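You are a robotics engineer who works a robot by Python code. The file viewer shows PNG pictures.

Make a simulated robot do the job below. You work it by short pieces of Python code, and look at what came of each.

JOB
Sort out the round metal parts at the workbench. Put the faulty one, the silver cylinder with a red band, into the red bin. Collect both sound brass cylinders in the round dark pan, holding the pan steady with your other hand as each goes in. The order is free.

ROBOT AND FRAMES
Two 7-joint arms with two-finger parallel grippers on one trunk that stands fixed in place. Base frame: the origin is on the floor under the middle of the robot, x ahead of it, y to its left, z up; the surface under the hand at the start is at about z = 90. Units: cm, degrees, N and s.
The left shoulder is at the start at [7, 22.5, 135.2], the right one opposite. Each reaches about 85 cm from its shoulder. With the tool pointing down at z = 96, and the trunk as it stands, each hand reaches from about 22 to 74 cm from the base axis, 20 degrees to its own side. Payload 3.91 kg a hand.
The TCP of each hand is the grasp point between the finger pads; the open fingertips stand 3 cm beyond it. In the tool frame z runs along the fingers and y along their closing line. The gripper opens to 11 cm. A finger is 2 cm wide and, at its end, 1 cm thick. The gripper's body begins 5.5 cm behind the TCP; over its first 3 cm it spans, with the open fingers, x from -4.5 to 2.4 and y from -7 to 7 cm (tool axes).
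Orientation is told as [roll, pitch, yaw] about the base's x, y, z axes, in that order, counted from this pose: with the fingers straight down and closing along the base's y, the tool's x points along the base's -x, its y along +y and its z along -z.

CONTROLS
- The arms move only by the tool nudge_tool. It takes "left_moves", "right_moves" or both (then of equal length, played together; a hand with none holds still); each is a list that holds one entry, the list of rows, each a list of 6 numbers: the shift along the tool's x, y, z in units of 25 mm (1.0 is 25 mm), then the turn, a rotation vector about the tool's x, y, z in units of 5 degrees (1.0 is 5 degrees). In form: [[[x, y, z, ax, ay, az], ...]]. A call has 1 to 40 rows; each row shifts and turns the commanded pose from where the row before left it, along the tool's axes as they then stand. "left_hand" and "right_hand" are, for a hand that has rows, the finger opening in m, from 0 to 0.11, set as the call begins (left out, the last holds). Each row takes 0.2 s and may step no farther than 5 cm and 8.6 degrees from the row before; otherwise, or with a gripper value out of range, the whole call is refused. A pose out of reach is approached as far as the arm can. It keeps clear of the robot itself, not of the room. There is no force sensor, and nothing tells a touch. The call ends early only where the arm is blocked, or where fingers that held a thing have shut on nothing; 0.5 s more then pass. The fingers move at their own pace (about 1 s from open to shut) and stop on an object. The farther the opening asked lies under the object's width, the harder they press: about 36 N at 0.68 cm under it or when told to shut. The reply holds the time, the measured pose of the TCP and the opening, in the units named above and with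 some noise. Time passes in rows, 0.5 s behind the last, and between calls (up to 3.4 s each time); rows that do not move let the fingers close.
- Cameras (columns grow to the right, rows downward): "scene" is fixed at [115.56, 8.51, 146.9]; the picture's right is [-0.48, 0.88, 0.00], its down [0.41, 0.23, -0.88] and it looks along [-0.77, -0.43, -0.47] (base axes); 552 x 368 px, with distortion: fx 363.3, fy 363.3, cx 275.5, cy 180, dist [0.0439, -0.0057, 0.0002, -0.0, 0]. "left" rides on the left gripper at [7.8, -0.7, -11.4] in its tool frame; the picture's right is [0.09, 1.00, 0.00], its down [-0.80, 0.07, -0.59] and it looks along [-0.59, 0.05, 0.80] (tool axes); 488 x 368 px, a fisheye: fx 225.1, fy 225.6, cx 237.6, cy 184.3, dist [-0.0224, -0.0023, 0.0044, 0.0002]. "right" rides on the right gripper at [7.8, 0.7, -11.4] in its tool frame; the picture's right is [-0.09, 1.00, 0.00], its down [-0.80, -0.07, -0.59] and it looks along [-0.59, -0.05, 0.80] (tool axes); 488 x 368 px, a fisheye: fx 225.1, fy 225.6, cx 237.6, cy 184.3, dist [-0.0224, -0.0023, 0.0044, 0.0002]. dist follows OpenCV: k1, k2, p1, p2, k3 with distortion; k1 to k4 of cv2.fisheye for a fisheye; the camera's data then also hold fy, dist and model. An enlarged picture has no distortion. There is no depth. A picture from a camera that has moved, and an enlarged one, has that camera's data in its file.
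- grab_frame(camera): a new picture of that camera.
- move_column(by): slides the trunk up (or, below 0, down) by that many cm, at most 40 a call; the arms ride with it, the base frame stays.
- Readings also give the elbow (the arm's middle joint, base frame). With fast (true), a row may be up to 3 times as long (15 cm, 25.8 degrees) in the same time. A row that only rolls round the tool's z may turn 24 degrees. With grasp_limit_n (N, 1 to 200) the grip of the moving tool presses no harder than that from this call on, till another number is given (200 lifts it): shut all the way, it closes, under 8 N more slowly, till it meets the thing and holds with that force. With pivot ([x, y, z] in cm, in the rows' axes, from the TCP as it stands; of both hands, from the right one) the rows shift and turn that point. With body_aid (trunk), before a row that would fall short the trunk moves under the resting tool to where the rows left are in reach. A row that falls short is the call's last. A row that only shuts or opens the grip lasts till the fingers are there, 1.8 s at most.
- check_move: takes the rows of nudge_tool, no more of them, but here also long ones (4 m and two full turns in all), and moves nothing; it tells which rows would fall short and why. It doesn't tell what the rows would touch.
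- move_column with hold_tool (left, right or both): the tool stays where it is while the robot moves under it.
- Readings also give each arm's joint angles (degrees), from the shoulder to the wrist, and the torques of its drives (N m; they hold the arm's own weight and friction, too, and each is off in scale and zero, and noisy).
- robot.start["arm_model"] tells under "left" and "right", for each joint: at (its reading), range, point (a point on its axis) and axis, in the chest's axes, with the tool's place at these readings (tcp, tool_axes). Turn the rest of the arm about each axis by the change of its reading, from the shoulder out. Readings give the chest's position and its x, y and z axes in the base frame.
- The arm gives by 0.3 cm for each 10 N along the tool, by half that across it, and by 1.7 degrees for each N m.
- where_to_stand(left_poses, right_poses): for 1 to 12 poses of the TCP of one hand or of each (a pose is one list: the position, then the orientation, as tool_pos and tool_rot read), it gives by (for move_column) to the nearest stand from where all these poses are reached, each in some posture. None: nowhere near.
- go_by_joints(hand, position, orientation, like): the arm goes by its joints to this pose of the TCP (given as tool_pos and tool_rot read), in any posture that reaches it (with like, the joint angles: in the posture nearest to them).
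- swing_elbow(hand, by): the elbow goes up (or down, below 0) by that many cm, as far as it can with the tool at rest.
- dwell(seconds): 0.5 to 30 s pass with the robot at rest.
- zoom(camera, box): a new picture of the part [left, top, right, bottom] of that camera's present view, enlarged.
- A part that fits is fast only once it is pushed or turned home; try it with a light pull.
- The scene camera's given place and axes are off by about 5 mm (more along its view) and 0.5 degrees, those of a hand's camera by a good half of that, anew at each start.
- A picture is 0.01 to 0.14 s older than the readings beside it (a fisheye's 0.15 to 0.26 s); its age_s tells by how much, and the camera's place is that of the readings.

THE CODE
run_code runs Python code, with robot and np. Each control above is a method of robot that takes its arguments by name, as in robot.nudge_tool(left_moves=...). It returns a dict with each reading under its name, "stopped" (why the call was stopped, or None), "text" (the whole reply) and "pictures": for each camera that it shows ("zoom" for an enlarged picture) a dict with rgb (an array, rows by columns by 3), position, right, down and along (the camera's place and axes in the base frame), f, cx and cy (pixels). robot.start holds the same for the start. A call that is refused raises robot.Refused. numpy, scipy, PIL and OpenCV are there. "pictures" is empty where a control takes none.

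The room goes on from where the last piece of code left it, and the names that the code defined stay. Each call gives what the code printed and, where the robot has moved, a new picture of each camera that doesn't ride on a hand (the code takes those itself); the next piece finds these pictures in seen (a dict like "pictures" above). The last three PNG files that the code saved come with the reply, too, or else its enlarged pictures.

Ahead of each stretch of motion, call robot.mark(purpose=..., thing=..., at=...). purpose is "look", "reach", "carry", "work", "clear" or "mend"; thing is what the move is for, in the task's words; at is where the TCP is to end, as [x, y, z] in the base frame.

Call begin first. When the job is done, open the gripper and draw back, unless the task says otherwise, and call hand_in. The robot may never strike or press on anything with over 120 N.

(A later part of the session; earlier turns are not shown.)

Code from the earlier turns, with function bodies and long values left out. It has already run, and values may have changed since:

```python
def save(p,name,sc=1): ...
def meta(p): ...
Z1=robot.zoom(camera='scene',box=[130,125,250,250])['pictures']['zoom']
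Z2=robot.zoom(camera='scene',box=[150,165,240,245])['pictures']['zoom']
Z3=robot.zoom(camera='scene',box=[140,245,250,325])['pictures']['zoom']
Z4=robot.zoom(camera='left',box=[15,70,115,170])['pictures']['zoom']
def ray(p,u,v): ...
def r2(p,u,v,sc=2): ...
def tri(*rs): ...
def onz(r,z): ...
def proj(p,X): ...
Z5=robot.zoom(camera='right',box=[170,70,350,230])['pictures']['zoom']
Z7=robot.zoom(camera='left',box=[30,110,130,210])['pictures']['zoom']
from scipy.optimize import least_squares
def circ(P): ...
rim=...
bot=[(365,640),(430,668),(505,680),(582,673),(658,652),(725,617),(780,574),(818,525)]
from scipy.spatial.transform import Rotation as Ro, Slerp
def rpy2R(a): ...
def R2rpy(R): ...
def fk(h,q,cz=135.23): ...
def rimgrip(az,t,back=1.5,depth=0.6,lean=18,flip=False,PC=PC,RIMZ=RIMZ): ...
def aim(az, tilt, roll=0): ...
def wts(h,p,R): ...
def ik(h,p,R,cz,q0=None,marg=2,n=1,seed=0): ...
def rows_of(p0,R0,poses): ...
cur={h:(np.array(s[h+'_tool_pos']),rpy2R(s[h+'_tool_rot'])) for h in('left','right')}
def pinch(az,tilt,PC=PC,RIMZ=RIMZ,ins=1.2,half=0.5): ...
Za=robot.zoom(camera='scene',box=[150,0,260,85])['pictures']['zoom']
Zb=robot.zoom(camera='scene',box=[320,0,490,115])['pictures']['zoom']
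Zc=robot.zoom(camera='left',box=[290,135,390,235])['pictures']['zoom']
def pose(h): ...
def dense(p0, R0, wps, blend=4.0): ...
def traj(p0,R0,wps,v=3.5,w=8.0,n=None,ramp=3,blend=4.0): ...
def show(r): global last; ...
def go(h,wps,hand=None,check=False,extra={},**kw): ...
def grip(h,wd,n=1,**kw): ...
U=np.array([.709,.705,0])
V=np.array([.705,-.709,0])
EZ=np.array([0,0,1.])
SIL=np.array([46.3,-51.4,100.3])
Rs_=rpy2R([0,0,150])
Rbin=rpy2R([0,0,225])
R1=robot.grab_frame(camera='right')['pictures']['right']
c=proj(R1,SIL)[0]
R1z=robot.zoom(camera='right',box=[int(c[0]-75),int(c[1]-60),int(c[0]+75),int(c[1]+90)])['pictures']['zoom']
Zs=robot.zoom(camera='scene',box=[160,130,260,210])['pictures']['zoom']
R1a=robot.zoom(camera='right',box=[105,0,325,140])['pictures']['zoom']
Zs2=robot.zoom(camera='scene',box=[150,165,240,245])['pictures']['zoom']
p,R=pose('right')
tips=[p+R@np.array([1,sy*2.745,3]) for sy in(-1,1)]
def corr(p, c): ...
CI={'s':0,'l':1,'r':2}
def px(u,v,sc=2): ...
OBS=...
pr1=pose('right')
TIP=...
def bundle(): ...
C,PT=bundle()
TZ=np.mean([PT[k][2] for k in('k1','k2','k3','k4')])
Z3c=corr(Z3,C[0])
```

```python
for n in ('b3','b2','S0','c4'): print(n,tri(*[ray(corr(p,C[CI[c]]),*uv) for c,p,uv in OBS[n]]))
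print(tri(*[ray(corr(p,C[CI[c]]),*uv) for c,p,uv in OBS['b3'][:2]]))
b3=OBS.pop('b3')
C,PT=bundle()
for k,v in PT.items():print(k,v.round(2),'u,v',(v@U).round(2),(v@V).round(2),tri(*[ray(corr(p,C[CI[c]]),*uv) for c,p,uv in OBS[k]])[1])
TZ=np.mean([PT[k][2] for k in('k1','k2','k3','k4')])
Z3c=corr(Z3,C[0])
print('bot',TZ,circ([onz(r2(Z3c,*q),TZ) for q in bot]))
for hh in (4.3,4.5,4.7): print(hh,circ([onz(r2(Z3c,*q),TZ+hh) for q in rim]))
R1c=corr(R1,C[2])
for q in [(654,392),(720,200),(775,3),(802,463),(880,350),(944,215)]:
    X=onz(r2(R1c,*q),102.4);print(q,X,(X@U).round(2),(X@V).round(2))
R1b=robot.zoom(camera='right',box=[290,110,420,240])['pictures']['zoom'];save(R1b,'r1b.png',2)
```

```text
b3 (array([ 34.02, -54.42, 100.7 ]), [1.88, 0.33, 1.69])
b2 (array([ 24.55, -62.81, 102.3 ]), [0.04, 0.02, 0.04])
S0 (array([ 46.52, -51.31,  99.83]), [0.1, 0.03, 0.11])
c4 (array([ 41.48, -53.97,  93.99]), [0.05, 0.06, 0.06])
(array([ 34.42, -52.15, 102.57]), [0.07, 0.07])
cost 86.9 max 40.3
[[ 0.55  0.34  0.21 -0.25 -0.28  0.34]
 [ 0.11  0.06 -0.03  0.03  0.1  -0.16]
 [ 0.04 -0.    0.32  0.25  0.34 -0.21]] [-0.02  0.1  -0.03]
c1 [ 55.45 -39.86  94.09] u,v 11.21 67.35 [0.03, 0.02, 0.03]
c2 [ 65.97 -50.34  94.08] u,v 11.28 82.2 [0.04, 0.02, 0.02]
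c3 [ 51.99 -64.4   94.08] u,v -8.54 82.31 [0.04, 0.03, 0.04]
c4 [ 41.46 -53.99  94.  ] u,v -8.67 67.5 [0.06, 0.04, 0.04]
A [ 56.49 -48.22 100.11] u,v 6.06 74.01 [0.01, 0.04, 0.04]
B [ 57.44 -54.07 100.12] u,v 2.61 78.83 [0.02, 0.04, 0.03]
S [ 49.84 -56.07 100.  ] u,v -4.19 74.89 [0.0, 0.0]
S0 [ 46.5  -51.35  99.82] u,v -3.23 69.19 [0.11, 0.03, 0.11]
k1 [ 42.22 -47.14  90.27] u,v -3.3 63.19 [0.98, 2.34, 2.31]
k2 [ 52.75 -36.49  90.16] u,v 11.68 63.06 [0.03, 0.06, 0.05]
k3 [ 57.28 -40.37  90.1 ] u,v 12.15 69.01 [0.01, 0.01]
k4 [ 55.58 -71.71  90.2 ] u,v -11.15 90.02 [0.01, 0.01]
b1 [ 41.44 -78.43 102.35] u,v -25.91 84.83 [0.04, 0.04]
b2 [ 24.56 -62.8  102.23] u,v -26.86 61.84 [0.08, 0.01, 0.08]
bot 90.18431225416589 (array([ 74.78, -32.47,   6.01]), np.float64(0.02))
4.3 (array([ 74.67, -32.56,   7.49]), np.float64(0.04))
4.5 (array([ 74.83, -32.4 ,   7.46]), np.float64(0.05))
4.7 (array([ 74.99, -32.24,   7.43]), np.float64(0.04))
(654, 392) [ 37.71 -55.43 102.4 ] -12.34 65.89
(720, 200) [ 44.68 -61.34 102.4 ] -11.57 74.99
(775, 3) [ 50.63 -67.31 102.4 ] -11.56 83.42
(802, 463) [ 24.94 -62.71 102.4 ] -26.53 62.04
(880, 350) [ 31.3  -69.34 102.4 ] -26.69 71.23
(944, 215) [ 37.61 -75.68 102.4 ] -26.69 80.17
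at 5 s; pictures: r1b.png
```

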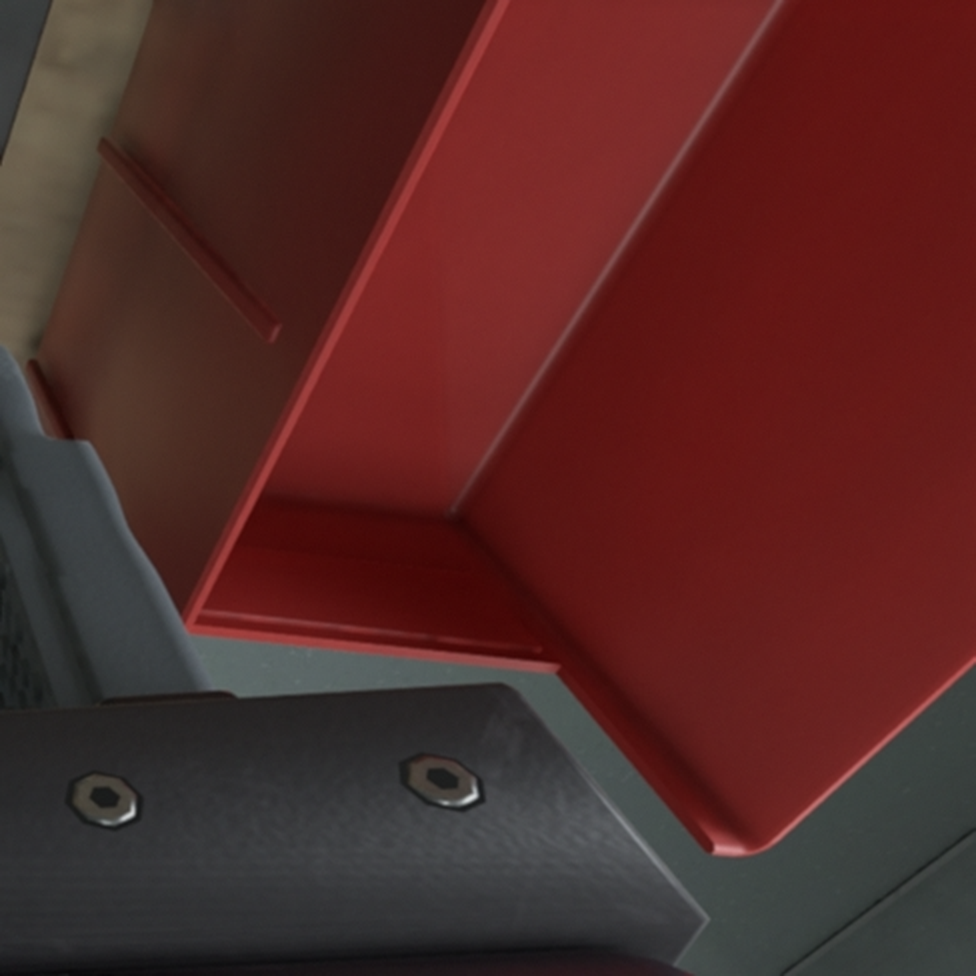

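```python
OBS['k1'][1]=('l',Z4,px(517,684))
C,PT=bundle()
print({k:v.round(2) for k,v in PT.items()})
R1bc=corr(R1b,C[2])
for q in [(453,512),(783,0)]:
    for z in (90.3,91): X=onz(r2(R1bc,*q),z);print(q,X,(X@U).round(2),(X@V).round(2))
SIL=PT['S'].copy();Rs_=rpy2R([0,0,170]);G=np.r_[SIL[:2],99.0]
robot.mark(purpose='reach',thing='silver cylinder with a red band',at=[float(x) for x in G])
r=go('right',[(G+6.3*EZ,Rs_,2.5),(G,Rs_)],v=2.2,ramp=2)
R2=robot.zoom(camera='right',box=[165,100,315,250])['pictures']['zoom']
Zs=robot.zoom(camera='scene',box=[150,150,240,230])['pictures']['zoom']
print(proj(corr(R2,C[2]),SIL)*2)
save(R2,'r2.png',2);save(Zs,'zs.png',2)
```

```text
cost 12.0 max 1.8
[[ 0.49  0.39  0.15 -0.23 -0.23  0.31]
 [ 0.13  0.04  0.01 -0.01  0.08 -0.16]
 [ 0.03 -0.    0.3   0.24  0.36 -0.21]] [-0.02  0.1  -0.03]
{'c1': array([ 55.46, -39.84,  94.08]), 'c2': array([ 65.99, -50.33,  94.07]), 'c3': array([ 52.  , -64.41,  94.07]), 'c4': array([ 41.46, -53.98,  93.99]), 'A': array([ 56.51, -48.2 , 100.09]), 'B': array([ 57.46, -54.06, 100.1 ]), 'S': array([ 49.84, -56.07,  99.98]), 'S0': array([ 46.53, -51.33,  99.81]), 'k1': array([ 42.05, -47.11,  90.1 ]), 'k2': array([ 52.76, -36.47,  90.16]), 'k3': array([ 57.31, -40.35,  90.11]), 'k4': array([ 55.6 , -71.67,  90.2 ]), 'b1': array([ 41.46, -78.42, 102.34]), 'b2': array([ 24.56, -62.8 , 102.25])}
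(453, 512) [ 25.1  -63.07  90.3 ] -26.67 62.41
(453, 512) [ 25.81 -62.88  91.  ] -26.03 62.78
(783, 0) [ 35.51 -72.69  90.3 ] -26.07 76.57
(783, 0) [ 35.95 -72.25  91.  ] -25.45 76.57
t 7.7 stopped None chest z 135.15
  left [44.29, -3.14, 129.56] [0.1, 0.1, 0.0] 11.0 [132.6, 4.9, -104.1, 86.2, -83.8, 42.8, 168.3] [15.53, 4.8, 6.47, -5.14, 0.03, 0.03, -0.05]
  right [49.73, -56.04, 99.16] [-0.2, 0.2, 170.1] 5.49 [96.4, 17.1, 123.7, 59.4, 61.3, 22.3, 19.4] [15.59, -0.77, -4.8, -2.68, 0.01, 0.09, 0.15]
[[465.08030081 545.80597362]]
at 8 s; pictures: scene, r2.png, zs.png
```

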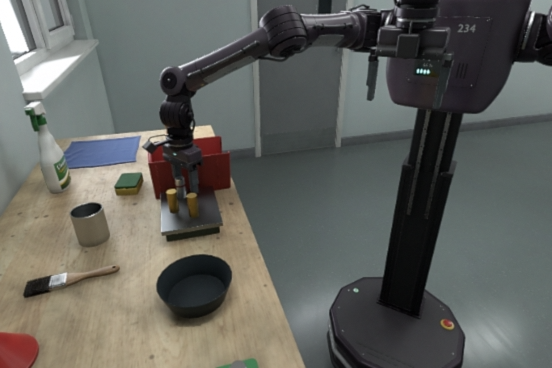

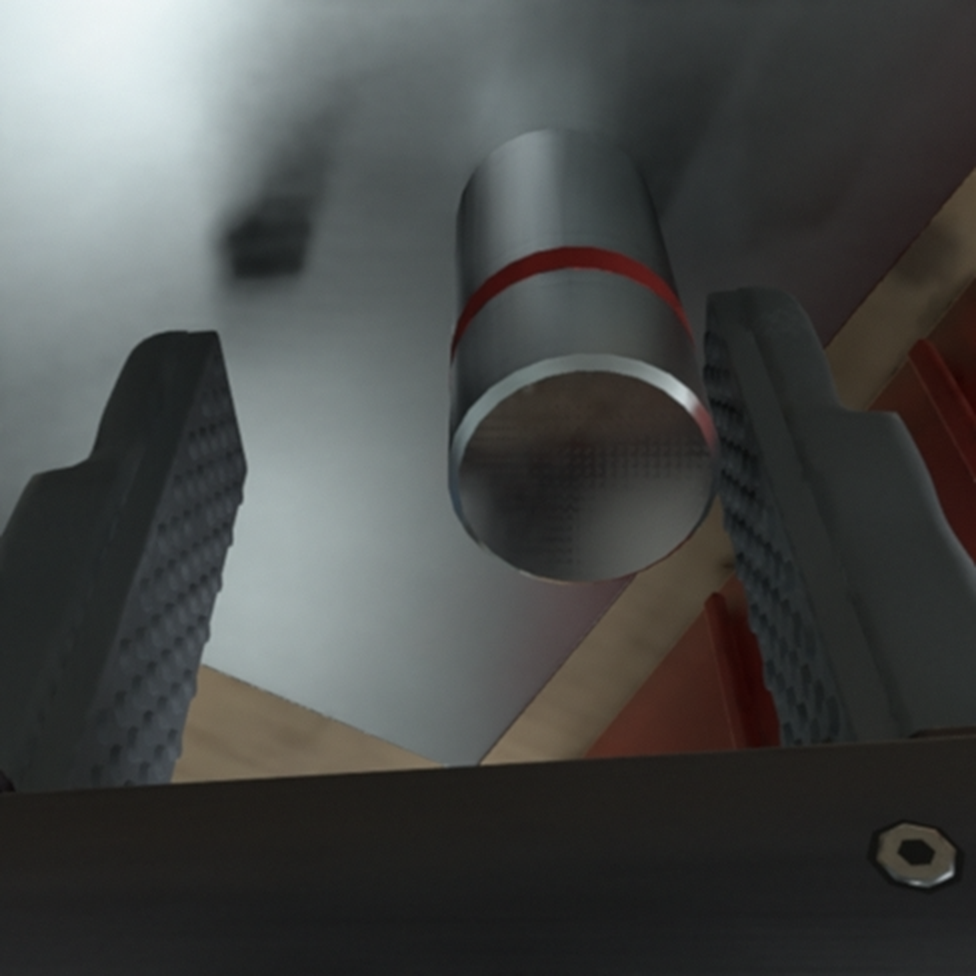

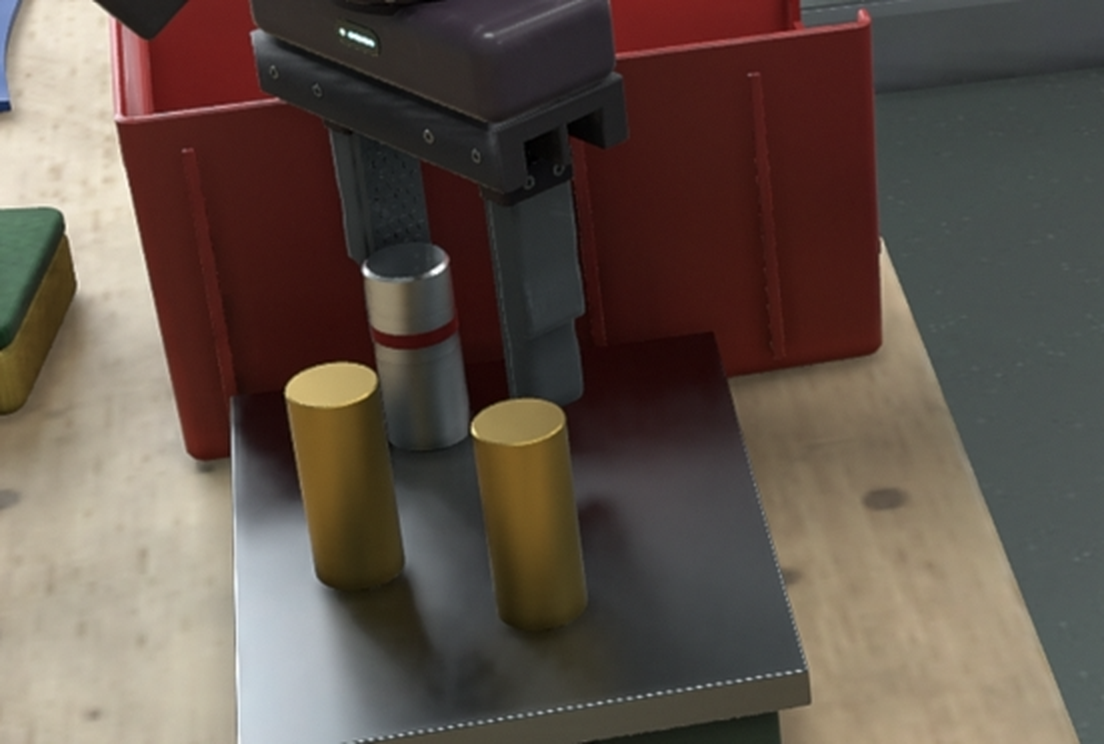

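```python
X,e=tri(r2(corr(R2,C[2]),584,474),r2(corr(Zs,C[0]),405,261));print(X,e,X@U,X@V)
p,R=pose('right');print(R.T@(X-p))
for i in range(4):
    r=robot.zoom(camera='right',box=[165,100,315,250]);q=r['pictures']['zoom']
    a=q['rgb'].astype(float)[110:190,215:355];m=(a[...,0]>1.8*a[...,1])&(a[...,0]>40)
    print(r.get('time_s'),np.argwhere(m).mean(0).round(2),m.sum())
a=R2['rgb'].astype(float)[110:190,215:355];m=(a[...,0]>1.8*a[...,1])&(a[...,0]>40);print(np.argwhere(m).mean(0).round(2))
```

```text
[ 50.61 -57.41 100.08] [0.16, 0.16] -4.5915599999999985 76.38373999999999
[ 1.10564376  1.19509692 -0.92032344]
None [27.51 69.55] 1088
None [27.1  70.53] 1070
None [27.1  70.62] 1068
None [27.34 70.17] 1081
[27.3  69.95]
at 8 s; pictures: 251_zoom.png, 252_zoom.png, 253_zoom.png
```

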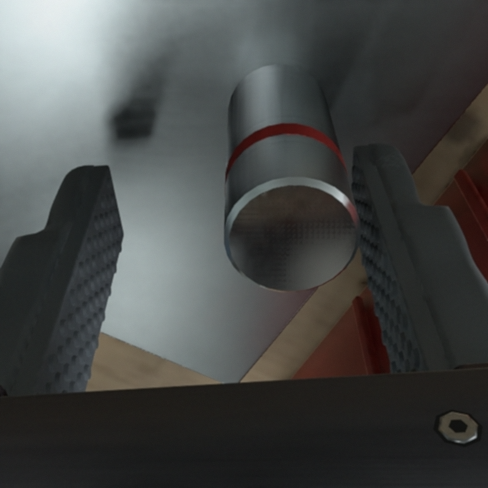

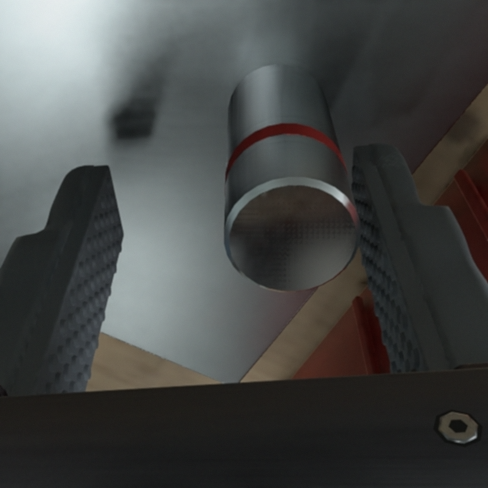

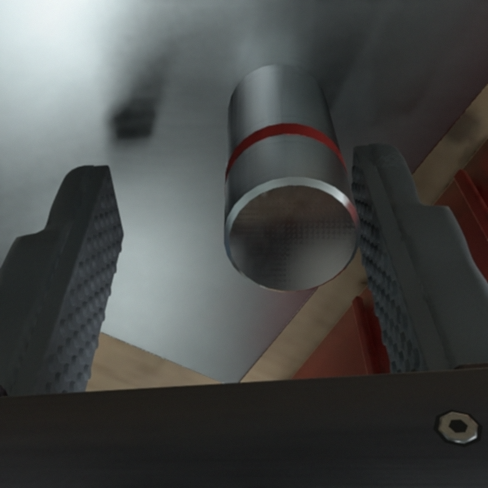

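```python
X=onz(r2(corr(R2,C[2]),584,474),100.0);print(X)
G=np.r_[X[:2],99.0]
robot.mark(purpose='reach',thing='silver cylinder with a red band',at=[float(x) for x in G])
r=go('right',[(G,Rs_)],v=1.2,ramp=1.5)
r=grip('right',0.0)
R3=robot.zoom(camera='right',box=[165,100,315,250])['pictures']['zoom']
Zs=robot.zoom(camera='scene',box=[150,150,240,230])['pictures']['zoom']
save(R3,'r2.png',2);save(Zs,'zs.png',2)
```

```text
[ 50.38 -57.34 100.  ]
t 8.6 stopped None chest z 135.28
  left [44.3, -3.18, 129.56] [0.1, 0.1, 0.0] 11.0 [132.6, 4.9, -104.1, 86.2, -83.8, 42.8, 168.3] [15.43, 4.53, 6.33, -4.9, 0.04, 0.06, -0.08]
  right [50.42, -57.3, 98.79] [-0.1, -0.5, 170.1] 5.49 [95.0, 20.8, 125.4, 52.9, 61.5, 25.5, 21.3] [15.58, -1.52, -4.63, -2.33, -0.15, 0.02, 0.06]
t 9.8 stopped None chest z 135.28
  left [44.29, -3.14, 129.56] [0.1, 0.1, 0.0] 11.0 [132.6, 4.9, -104.1, 86.2, -83.8, 42.8, 168.3] [15.35, 3.74, 6.33, -5.52, 0.0, 0.06, -0.05]
  right [50.47, -57.29, 98.8] [0.1, -0.4, 170.1] 2.4 [94.9, 20.7, 125.3, 52.9, 61.4, 25.3, 21.3] [14.98, -0.11, -4.34, -2.49, -0.14, 0.09, 0.06]
at 10 s; pictures: scene, r2.png, zs.png
```

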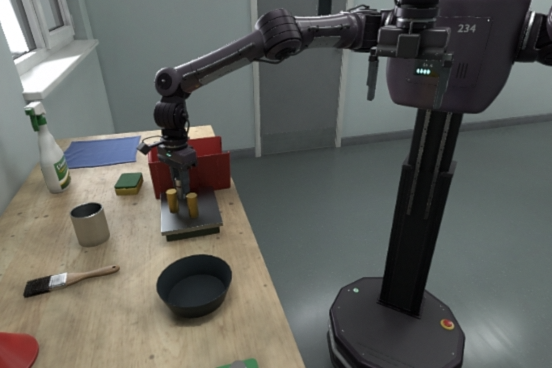

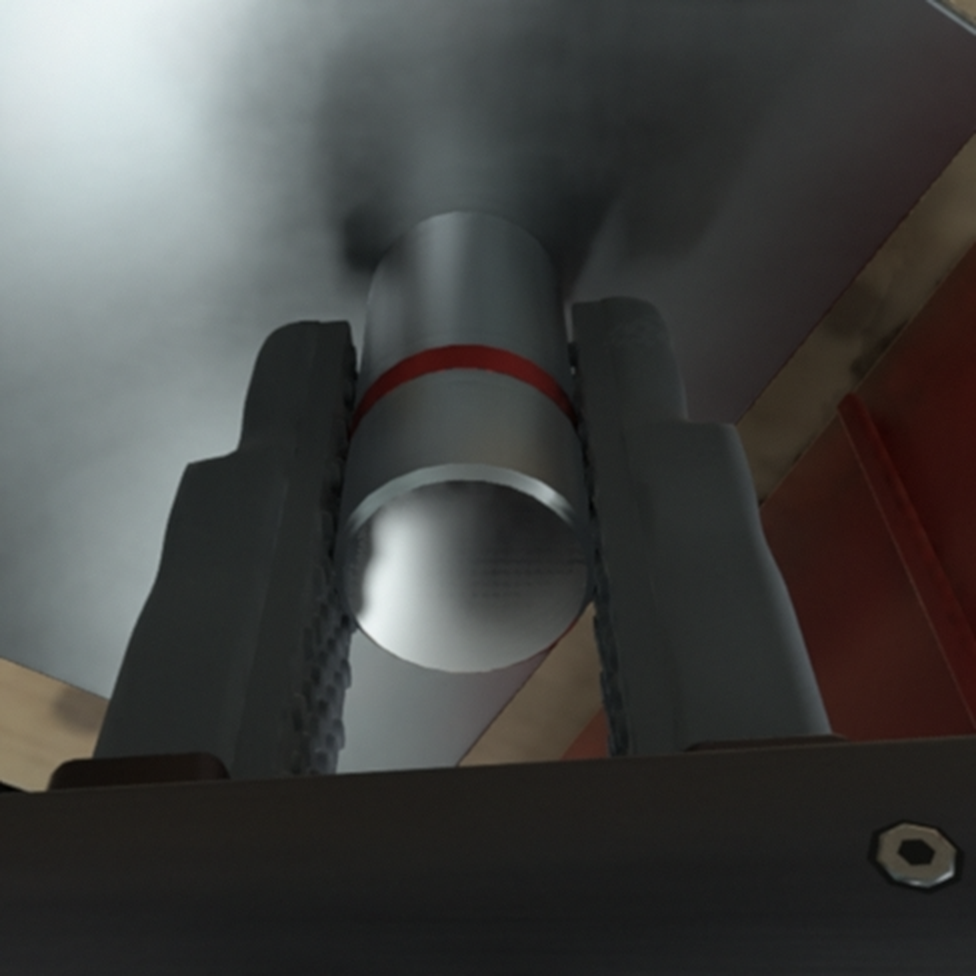

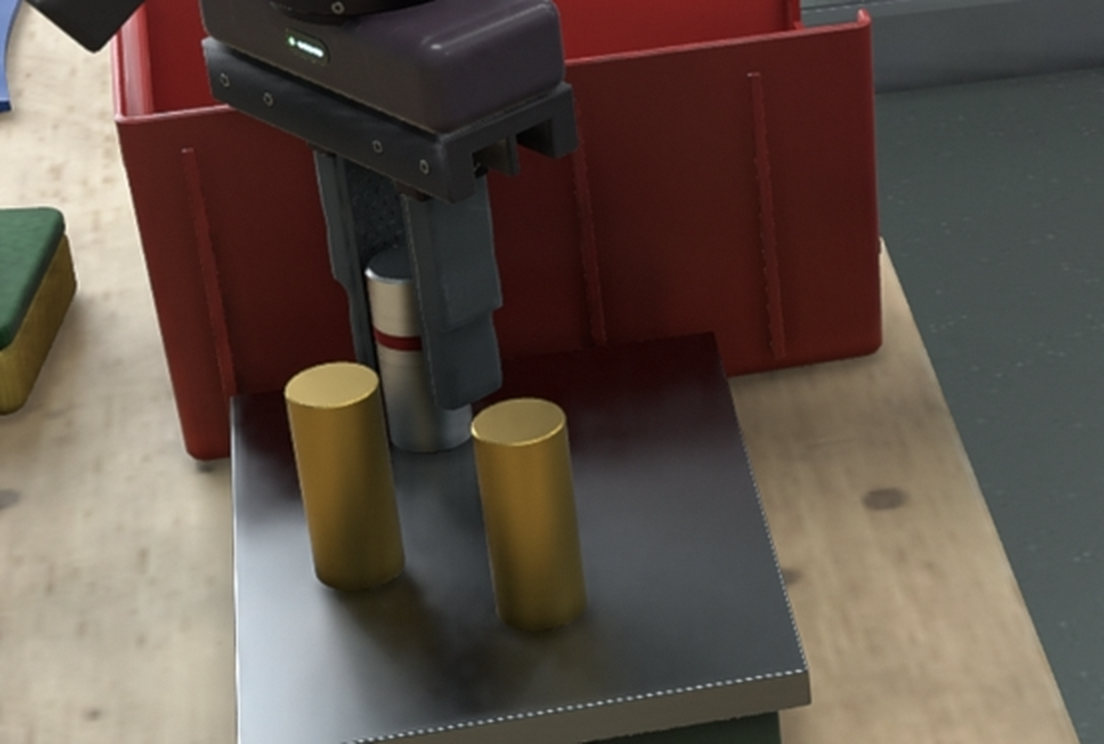

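```python
BIN=-18.9*U+73*V
p,R=pose('right')
robot.mark(purpose='carry',thing='silver cylinder with a red band',at=[float(BIN[0]),float(BIN[1]),95.4])
r=go('right',[(np.r_[p[:2],110.3],rpy2R([0,0,182]),4),(BIN+110.3*EZ,Rbin,4),(BIN+95.4*EZ,Rbin)],v=3.0,ramp=3.5)
R4=robot.grab_frame(camera='right')['pictures']['right']
R4z=robot.zoom(camera='right',box=[165,100,315,250])['pictures']['zoom']
Zs=robot.zoom(camera='scene',box=[130,110,250,230])['pictures']['zoom']
save(R4,'r1.png',2);save(R4z,'r2.png',2);save(Zs,'zs.png',2)
```

```text
t 13.6 stopped None chest z 135.22
  left [44.29, -3.15, 129.56] [0.1, 0.1, 0.0] 11.0 [132.5, 5.0, -104.1, 86.3, -83.7, 42.7, 168.3] [15.37, 3.56, 6.33, -5.69, 0.0, 0.1, -0.05]
  right [38.08, -65.15, 95.46] [0.4, 0.2, -135.1] 2.4 [90.0, 30.0, 120.9, 60.6, 62.2, 14.0, -49.1] [12.32, -0.41, -5.19, -1.35, -0.1, 0.02, 0.07]
at 14 s; pictures: scene, r1.png, r2.png, zs.png
```

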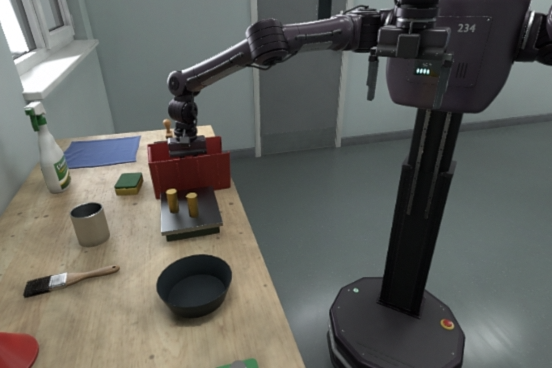

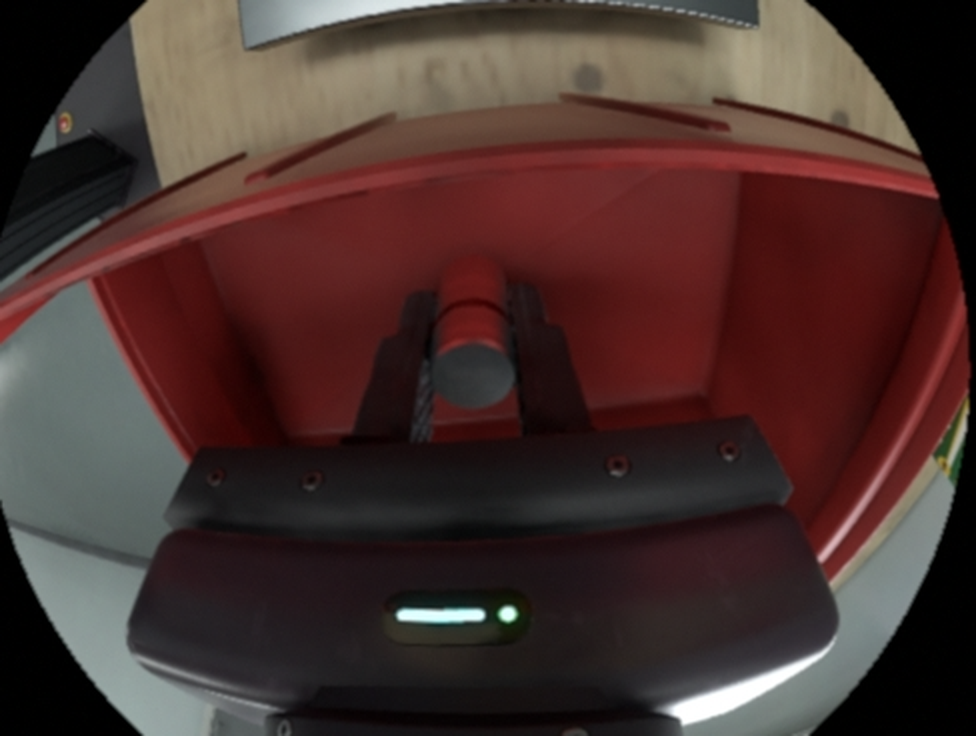

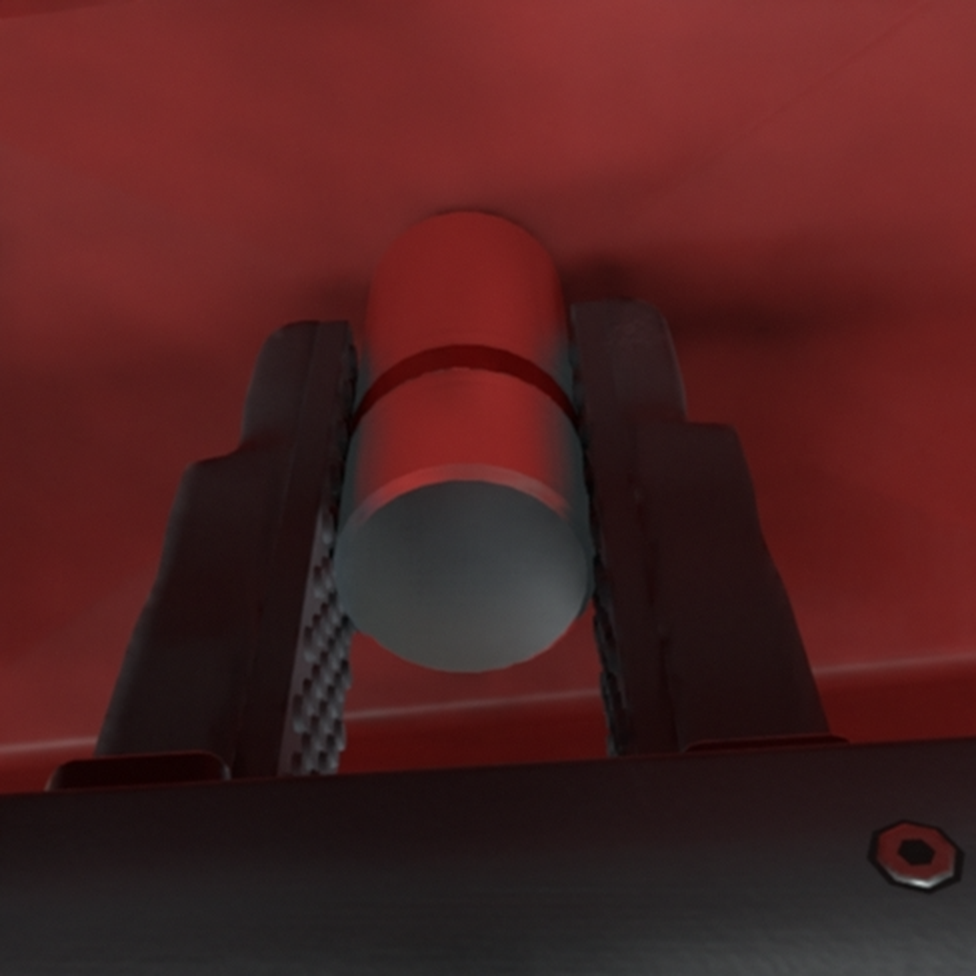

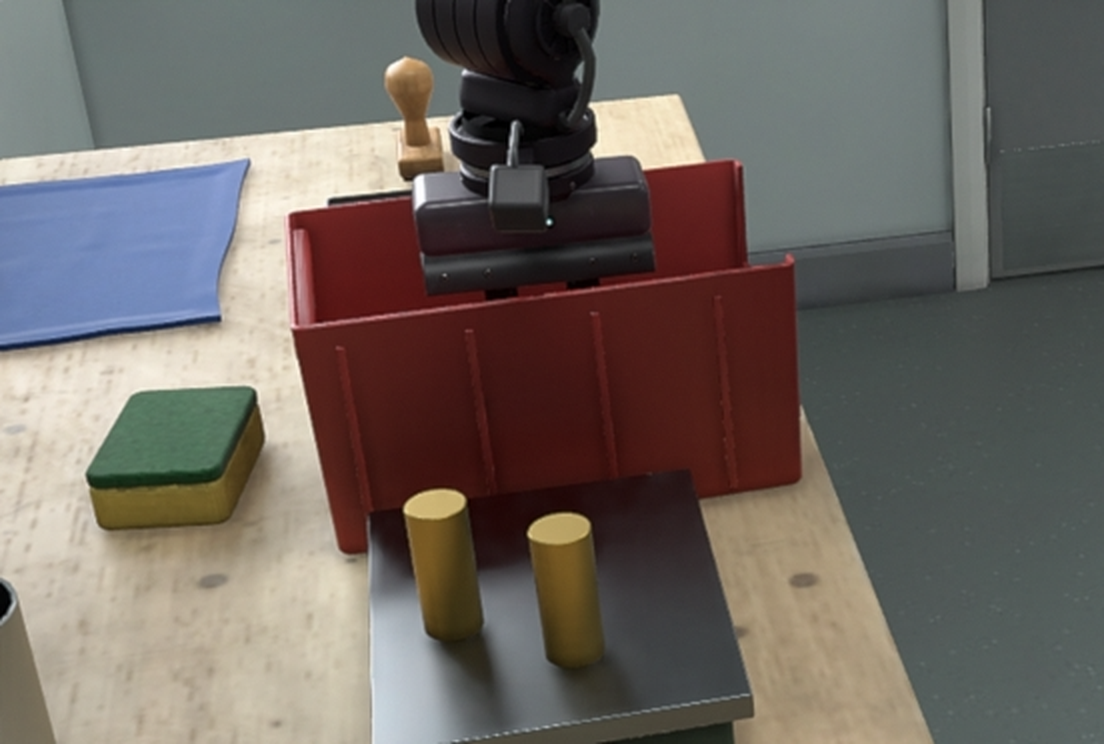

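```python
TZ=90.12;Z3c=corr(Z3,C[0])
print('bot',circ([onz(r2(Z3c,*q),TZ) for q in bot]))
for hh in (4.4,4.5): print(hh,circ([onz(r2(Z3c,*q),TZ+hh) for q in rim]))
PC=circ([onz(r2(Z3c,*q),TZ) for q in bot])[0][:2];RIMZ=TZ+4.45
BA=PT['A'].copy();BB=PT['B'].copy()
Rp=aim(55,40,180);GA=np.r_[BA[:2],99.0]
pL,RL=pinch(125,56,PC=PC,RIMZ=RIMZ,ins=1.35,half=0.4);print(pL,R2rpy(RL))
DZ=20
def both(wl,wr,n,lh=None,rh=None,kl={},kr={},check=False):
    a={}
    for h,w,k in(('left',wl,kl),('right',wr,kr)):
        p0,R0=pose(h);rows=rows_of(p0,R0,traj(p0,R0,w,n=n,**k));a[h+'_moves']=[rows]
        A=np.array(rows);print(h,'max step',(np.linalg.norm(A[:,:3],axis=1).max()*2.5).round(2),(np.linalg.norm(A[:,3:],axis=1).max()*5).round(2))
    c=robot.check_move(**a)['text']
    if check or 'short' in c: print(c);return None
    if lh is not None:a['left_hand']=lh
    if rh is not None:a['right_hand']=rh
    r=robot.nudge_tool(**a);show(r);return r
robot.mark(purpose='clear',thing='silver cylinder with a red band',at=[float(x) for x in pose('right')[0]])
r=grip('right',0.046)
preA=GA-7.5*Rp[:,2]
robot.mark(purpose='reach',thing='first brass cylinder (left hand: round dark pan)',at=[float(x) for x in preA])
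p,R=pose('right')
r=both([(pL-5*RL[:,2]+DZ*EZ,RL)],[(np.r_[p[:2],108.2],Rbin,4),(GA-12*Rp[:,2],Rp,3),(preA,Rp)],21,lh=0.04,kl=dict(ramp=2),kr=dict(ramp=3))
Zs=robot.zoom(camera='scene',box=[110,110,350,330])['pictures']['zoom'];save(Zs,'zs.png',2)
L1=robot.grab_frame(camera='left')['pictures']['left'];save(L1,'l1.png',2)
R5=robot.grab_frame(camera='right')['pictures']['right'];save(R5,'r1.png',2)
```

```text
bot (array([ 74.78, -32.49,   6.01]), np.float64(0.02))
4.4 (array([ 74.74, -32.5 ,   7.49]), np.float64(0.04))
4.5 (array([ 74.82, -32.42,   7.47]), np.float64(0.04))
[ 69.56527869 -25.04260616  95.16105326] [ 5.60000000e+01 -1.27222187e-14 -1.45000000e+02]
t 14.4 stopped None chest z 135.22
  left [44.28, -3.14, 129.56] [0.1, 0.1, 0.0] 11.0 [132.5, 5.0, -104.2, 86.3, -83.7, 42.7, 168.3] [15.32, 3.4, 6.49, -5.56, 0.05, 0.09, -0.05]
  right [38.1, -65.11, 95.44] [0.3, 0.2, -135.0] 4.59 [89.9, 30.0, 121.0, 60.4, 62.2, 14.1, -49.0] [12.44, 1.05, -5.25, -1.65, -0.04, 0.11, 0.08]
left max step 1.65 7.77
right max step 1.94 4.44
t 19.6 stopped None chest z 135.11
  left [67.03, -21.57, 118.2] [56.0, 0.1, -145.0] 4.02 [105.8, -6.8, -125.5, 58.9, -9.8, 7.8, 33.5] [21.36, 2.36, 7.04, -5.43, 1.3, -0.5, -0.02]
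  right [53.65, -52.18, 104.61] [0.2, 39.5, -125.4] 4.59 [98.9, 41.5, 146.0, 42.8, 81.4, 22.1, -43.7] [13.68, -2.23, -1.69, -4.01, 1.01, -0.32, 0.04]
at 20 s; pictures: scene, zs.png, l1.png, r1.png
```

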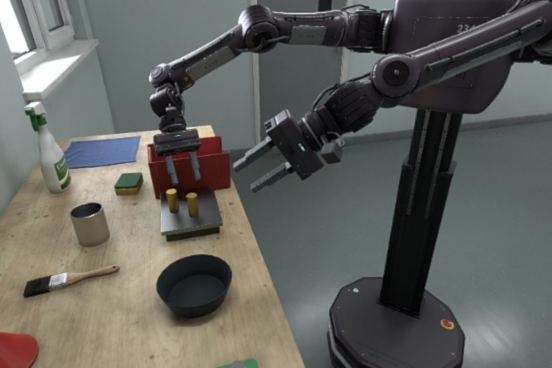

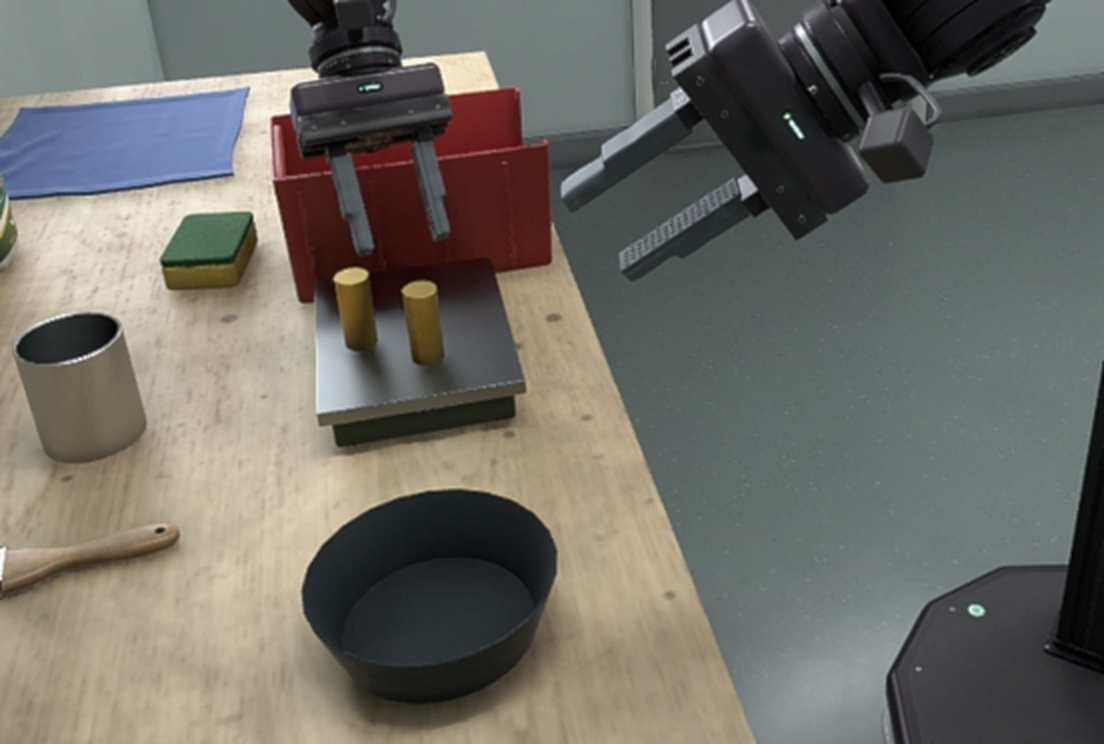

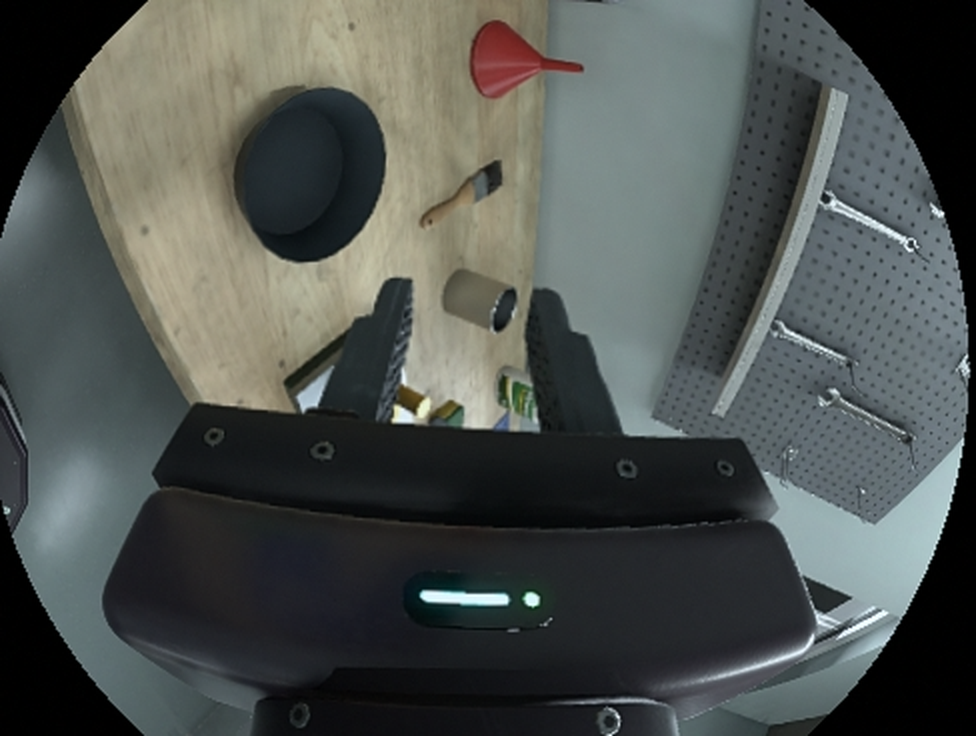

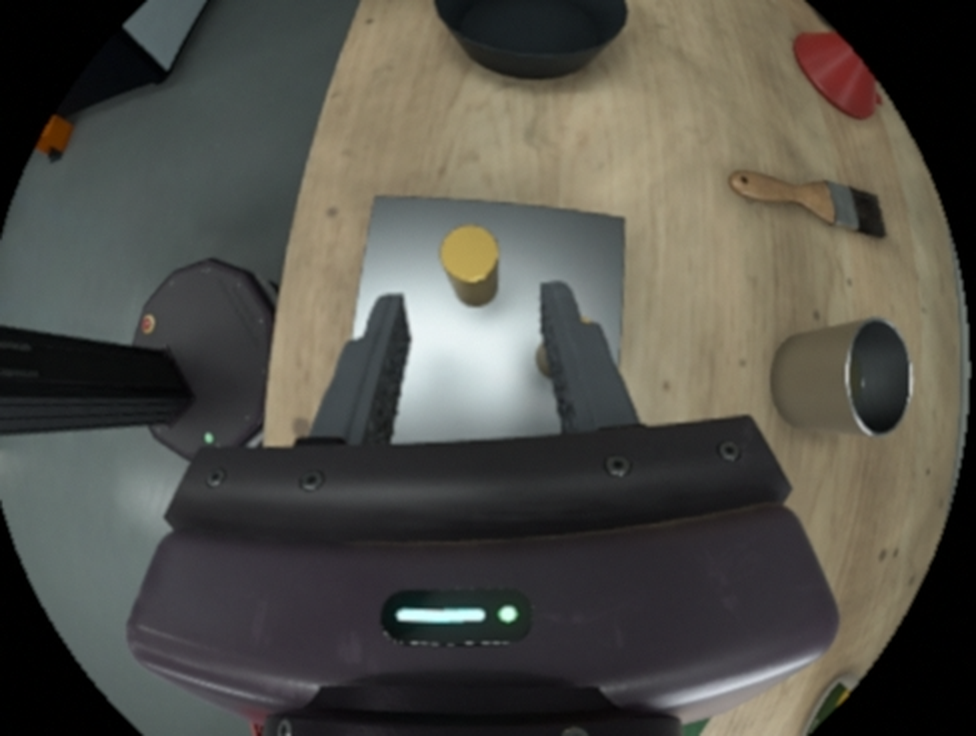

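```python
L1z=robot.zoom(camera='left',box=[105,35,205,140])['pictures']['zoom'];save(L1z,'l1.png',2)
R5z=robot.zoom(camera='right',box=[175,85,325,235])['pictures']['zoom'];save(R5z,'r1.png',2)
print('A pred',proj(corr(R5z,C[2]),BA)*2, onz(r2(corr(R5,C[2]),470,252),100.08),BA)
p,R=pose('right');up=20*EZ
Rq=aim(35,40,180);W=np.r_[BA[:2],104]+10*U;Rw=aim(42,40,180)
P1=np.r_[PC,95.4]+2.4*U+.5*V
print(robot.check_move(right_moves=[rows_of(p,R,[(GA,Rp),(GA+4*EZ,Rp),(W,Rw),(W+up,Rw),(P1+7*EZ+up,Rq),(P1+up,Rq)])])['text'])
```

```text
A pred [[377.98936311 307.93681746]] [ 56.53 -48.3  100.08] [ 56.51003539 -48.20467111 100.09476123]
every row is in reach
at 20 s; pictures: scene, l1.png, r1.png
```

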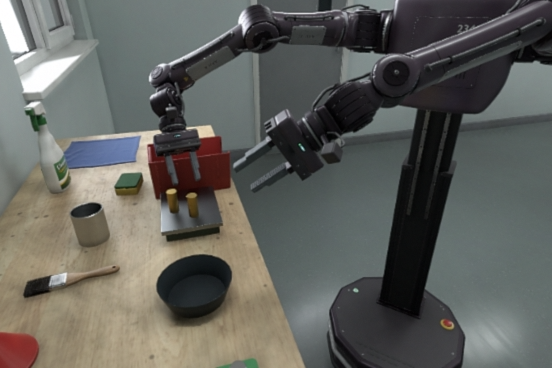

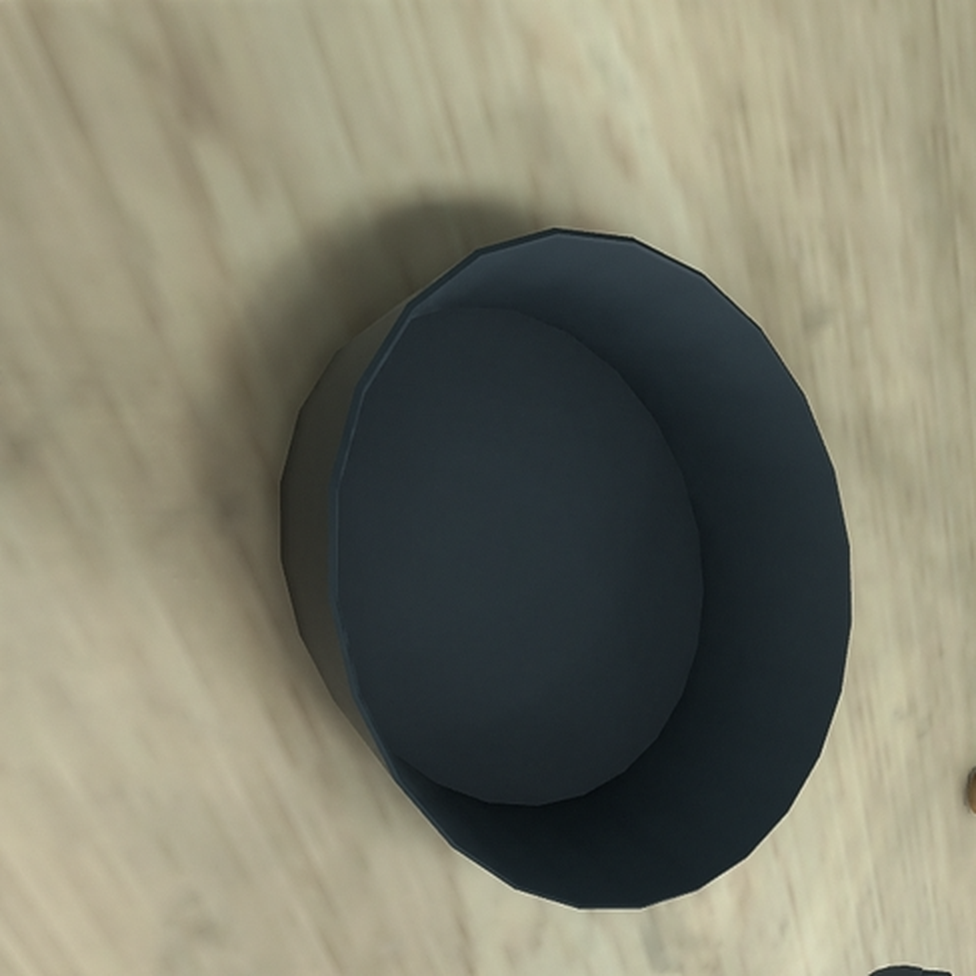

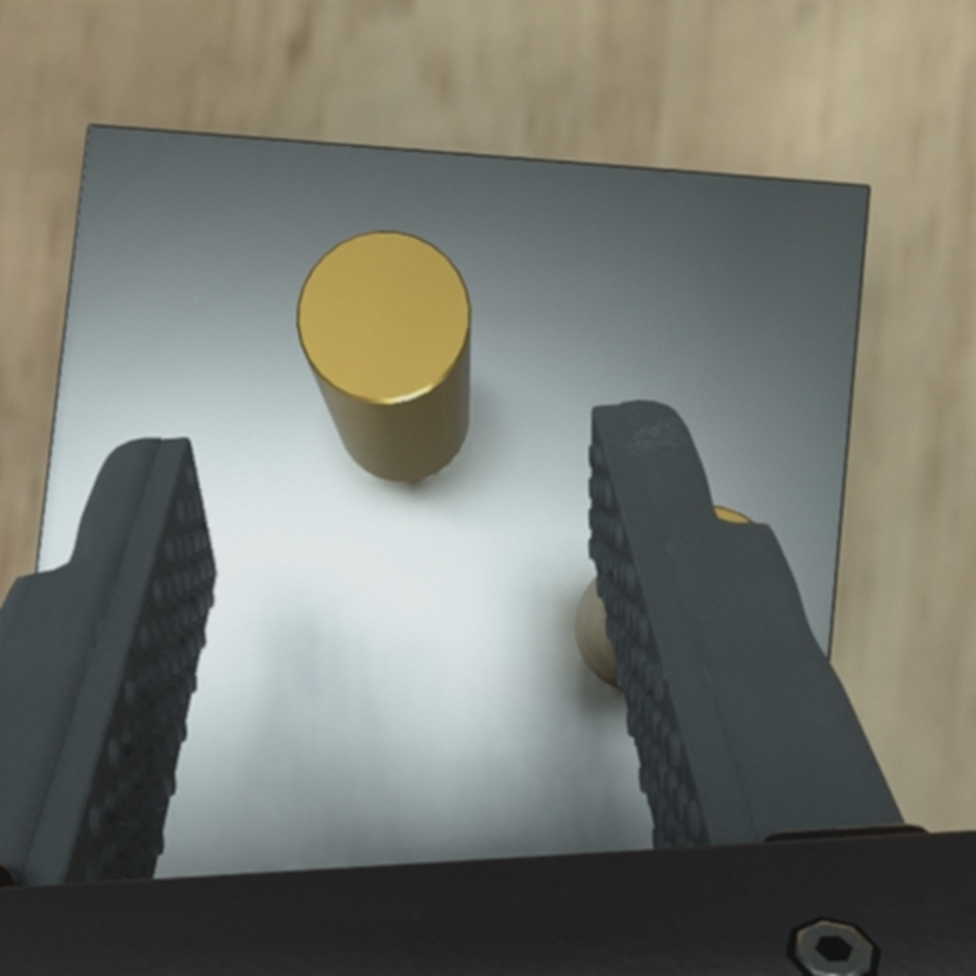

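```python
X=onz(r2(corr(R5z,C[2]),384,317),100.08);print(X)
GA=np.r_[X[:2],99.05]
robot.mark(purpose='reach',thing='first brass cylinder',at=[float(x) for x in GA])
r=go('right',[(GA-3.5*Rp[:,2]+0.4*EZ,Rp),(GA,Rp)],v=2.0,ramp=2)
R6=robot.zoom(camera='right',box=[165,100,335,250])['pictures']['zoom'];save(R6,'r2.png',2)
Zs=robot.zoom(camera='scene',box=[150,160,240,240])['pictures']['zoom'];save(Zs,'zs.png',2)
print(proj(corr(R6,C[2]),X)*2)
rimL=[(556,228),(634,236),(704,273),(762,327),(806,395),(835,470),(850,546),(851,620),(843,690),(821,757),(789,811),(748,857),(699,890),(642,909),(579,909),(515,889),(451,847),(398,785),(355,704),(331,604),(331,494),(357,389),(406,303),(477,250)]
for z in (94.2,94.6,95): print(z,circ([onz(r2(corr(L1z,C[1]),*q),z) for q in rimL]),circ([onz(r2(Z3c,*q),z) for q in rim]))
```

```text
[ 56.5  -48.35 100.08]
t 21.3 stopped None chest z 135.11
  left [67.17, -21.54, 118.17] [56.0, 0.1, -145.0] 4.02 [105.7, -6.8, -125.5, 58.8, -9.8, 7.9, 33.5] [21.41, 1.97, 6.89, -5.73, 1.42, -0.4, -0.06]
  right [56.55, -48.53, 99.23] [-0.3, 40.3, -124.7] 4.59 [83.2, 37.4, 146.4, 28.1, 82.3, 9.5, -35.0] [14.8, 2.41, -1.43, -3.84, 0.76, -0.36, 0.09]
[[374.10966913 478.93234883]]
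94.2 (array([ 74.52, -32.71,   7.63]), np.float64(0.06)) (array([ 74.49, -32.76,   7.53]), np.float64(0.04))
94.6 (array([ 74.43, -32.4 ,   7.52]), np.float64(0.06)) (array([ 74.8 , -32.44,   7.47]), np.float64(0.04))
95 (array([ 74.34, -32.08,   7.42]), np.float64(0.05)) (array([ 75.12, -32.12,   7.42]), np.float64(0.04))
at 21 s; pictures: scene, r2.png, zs.png
```

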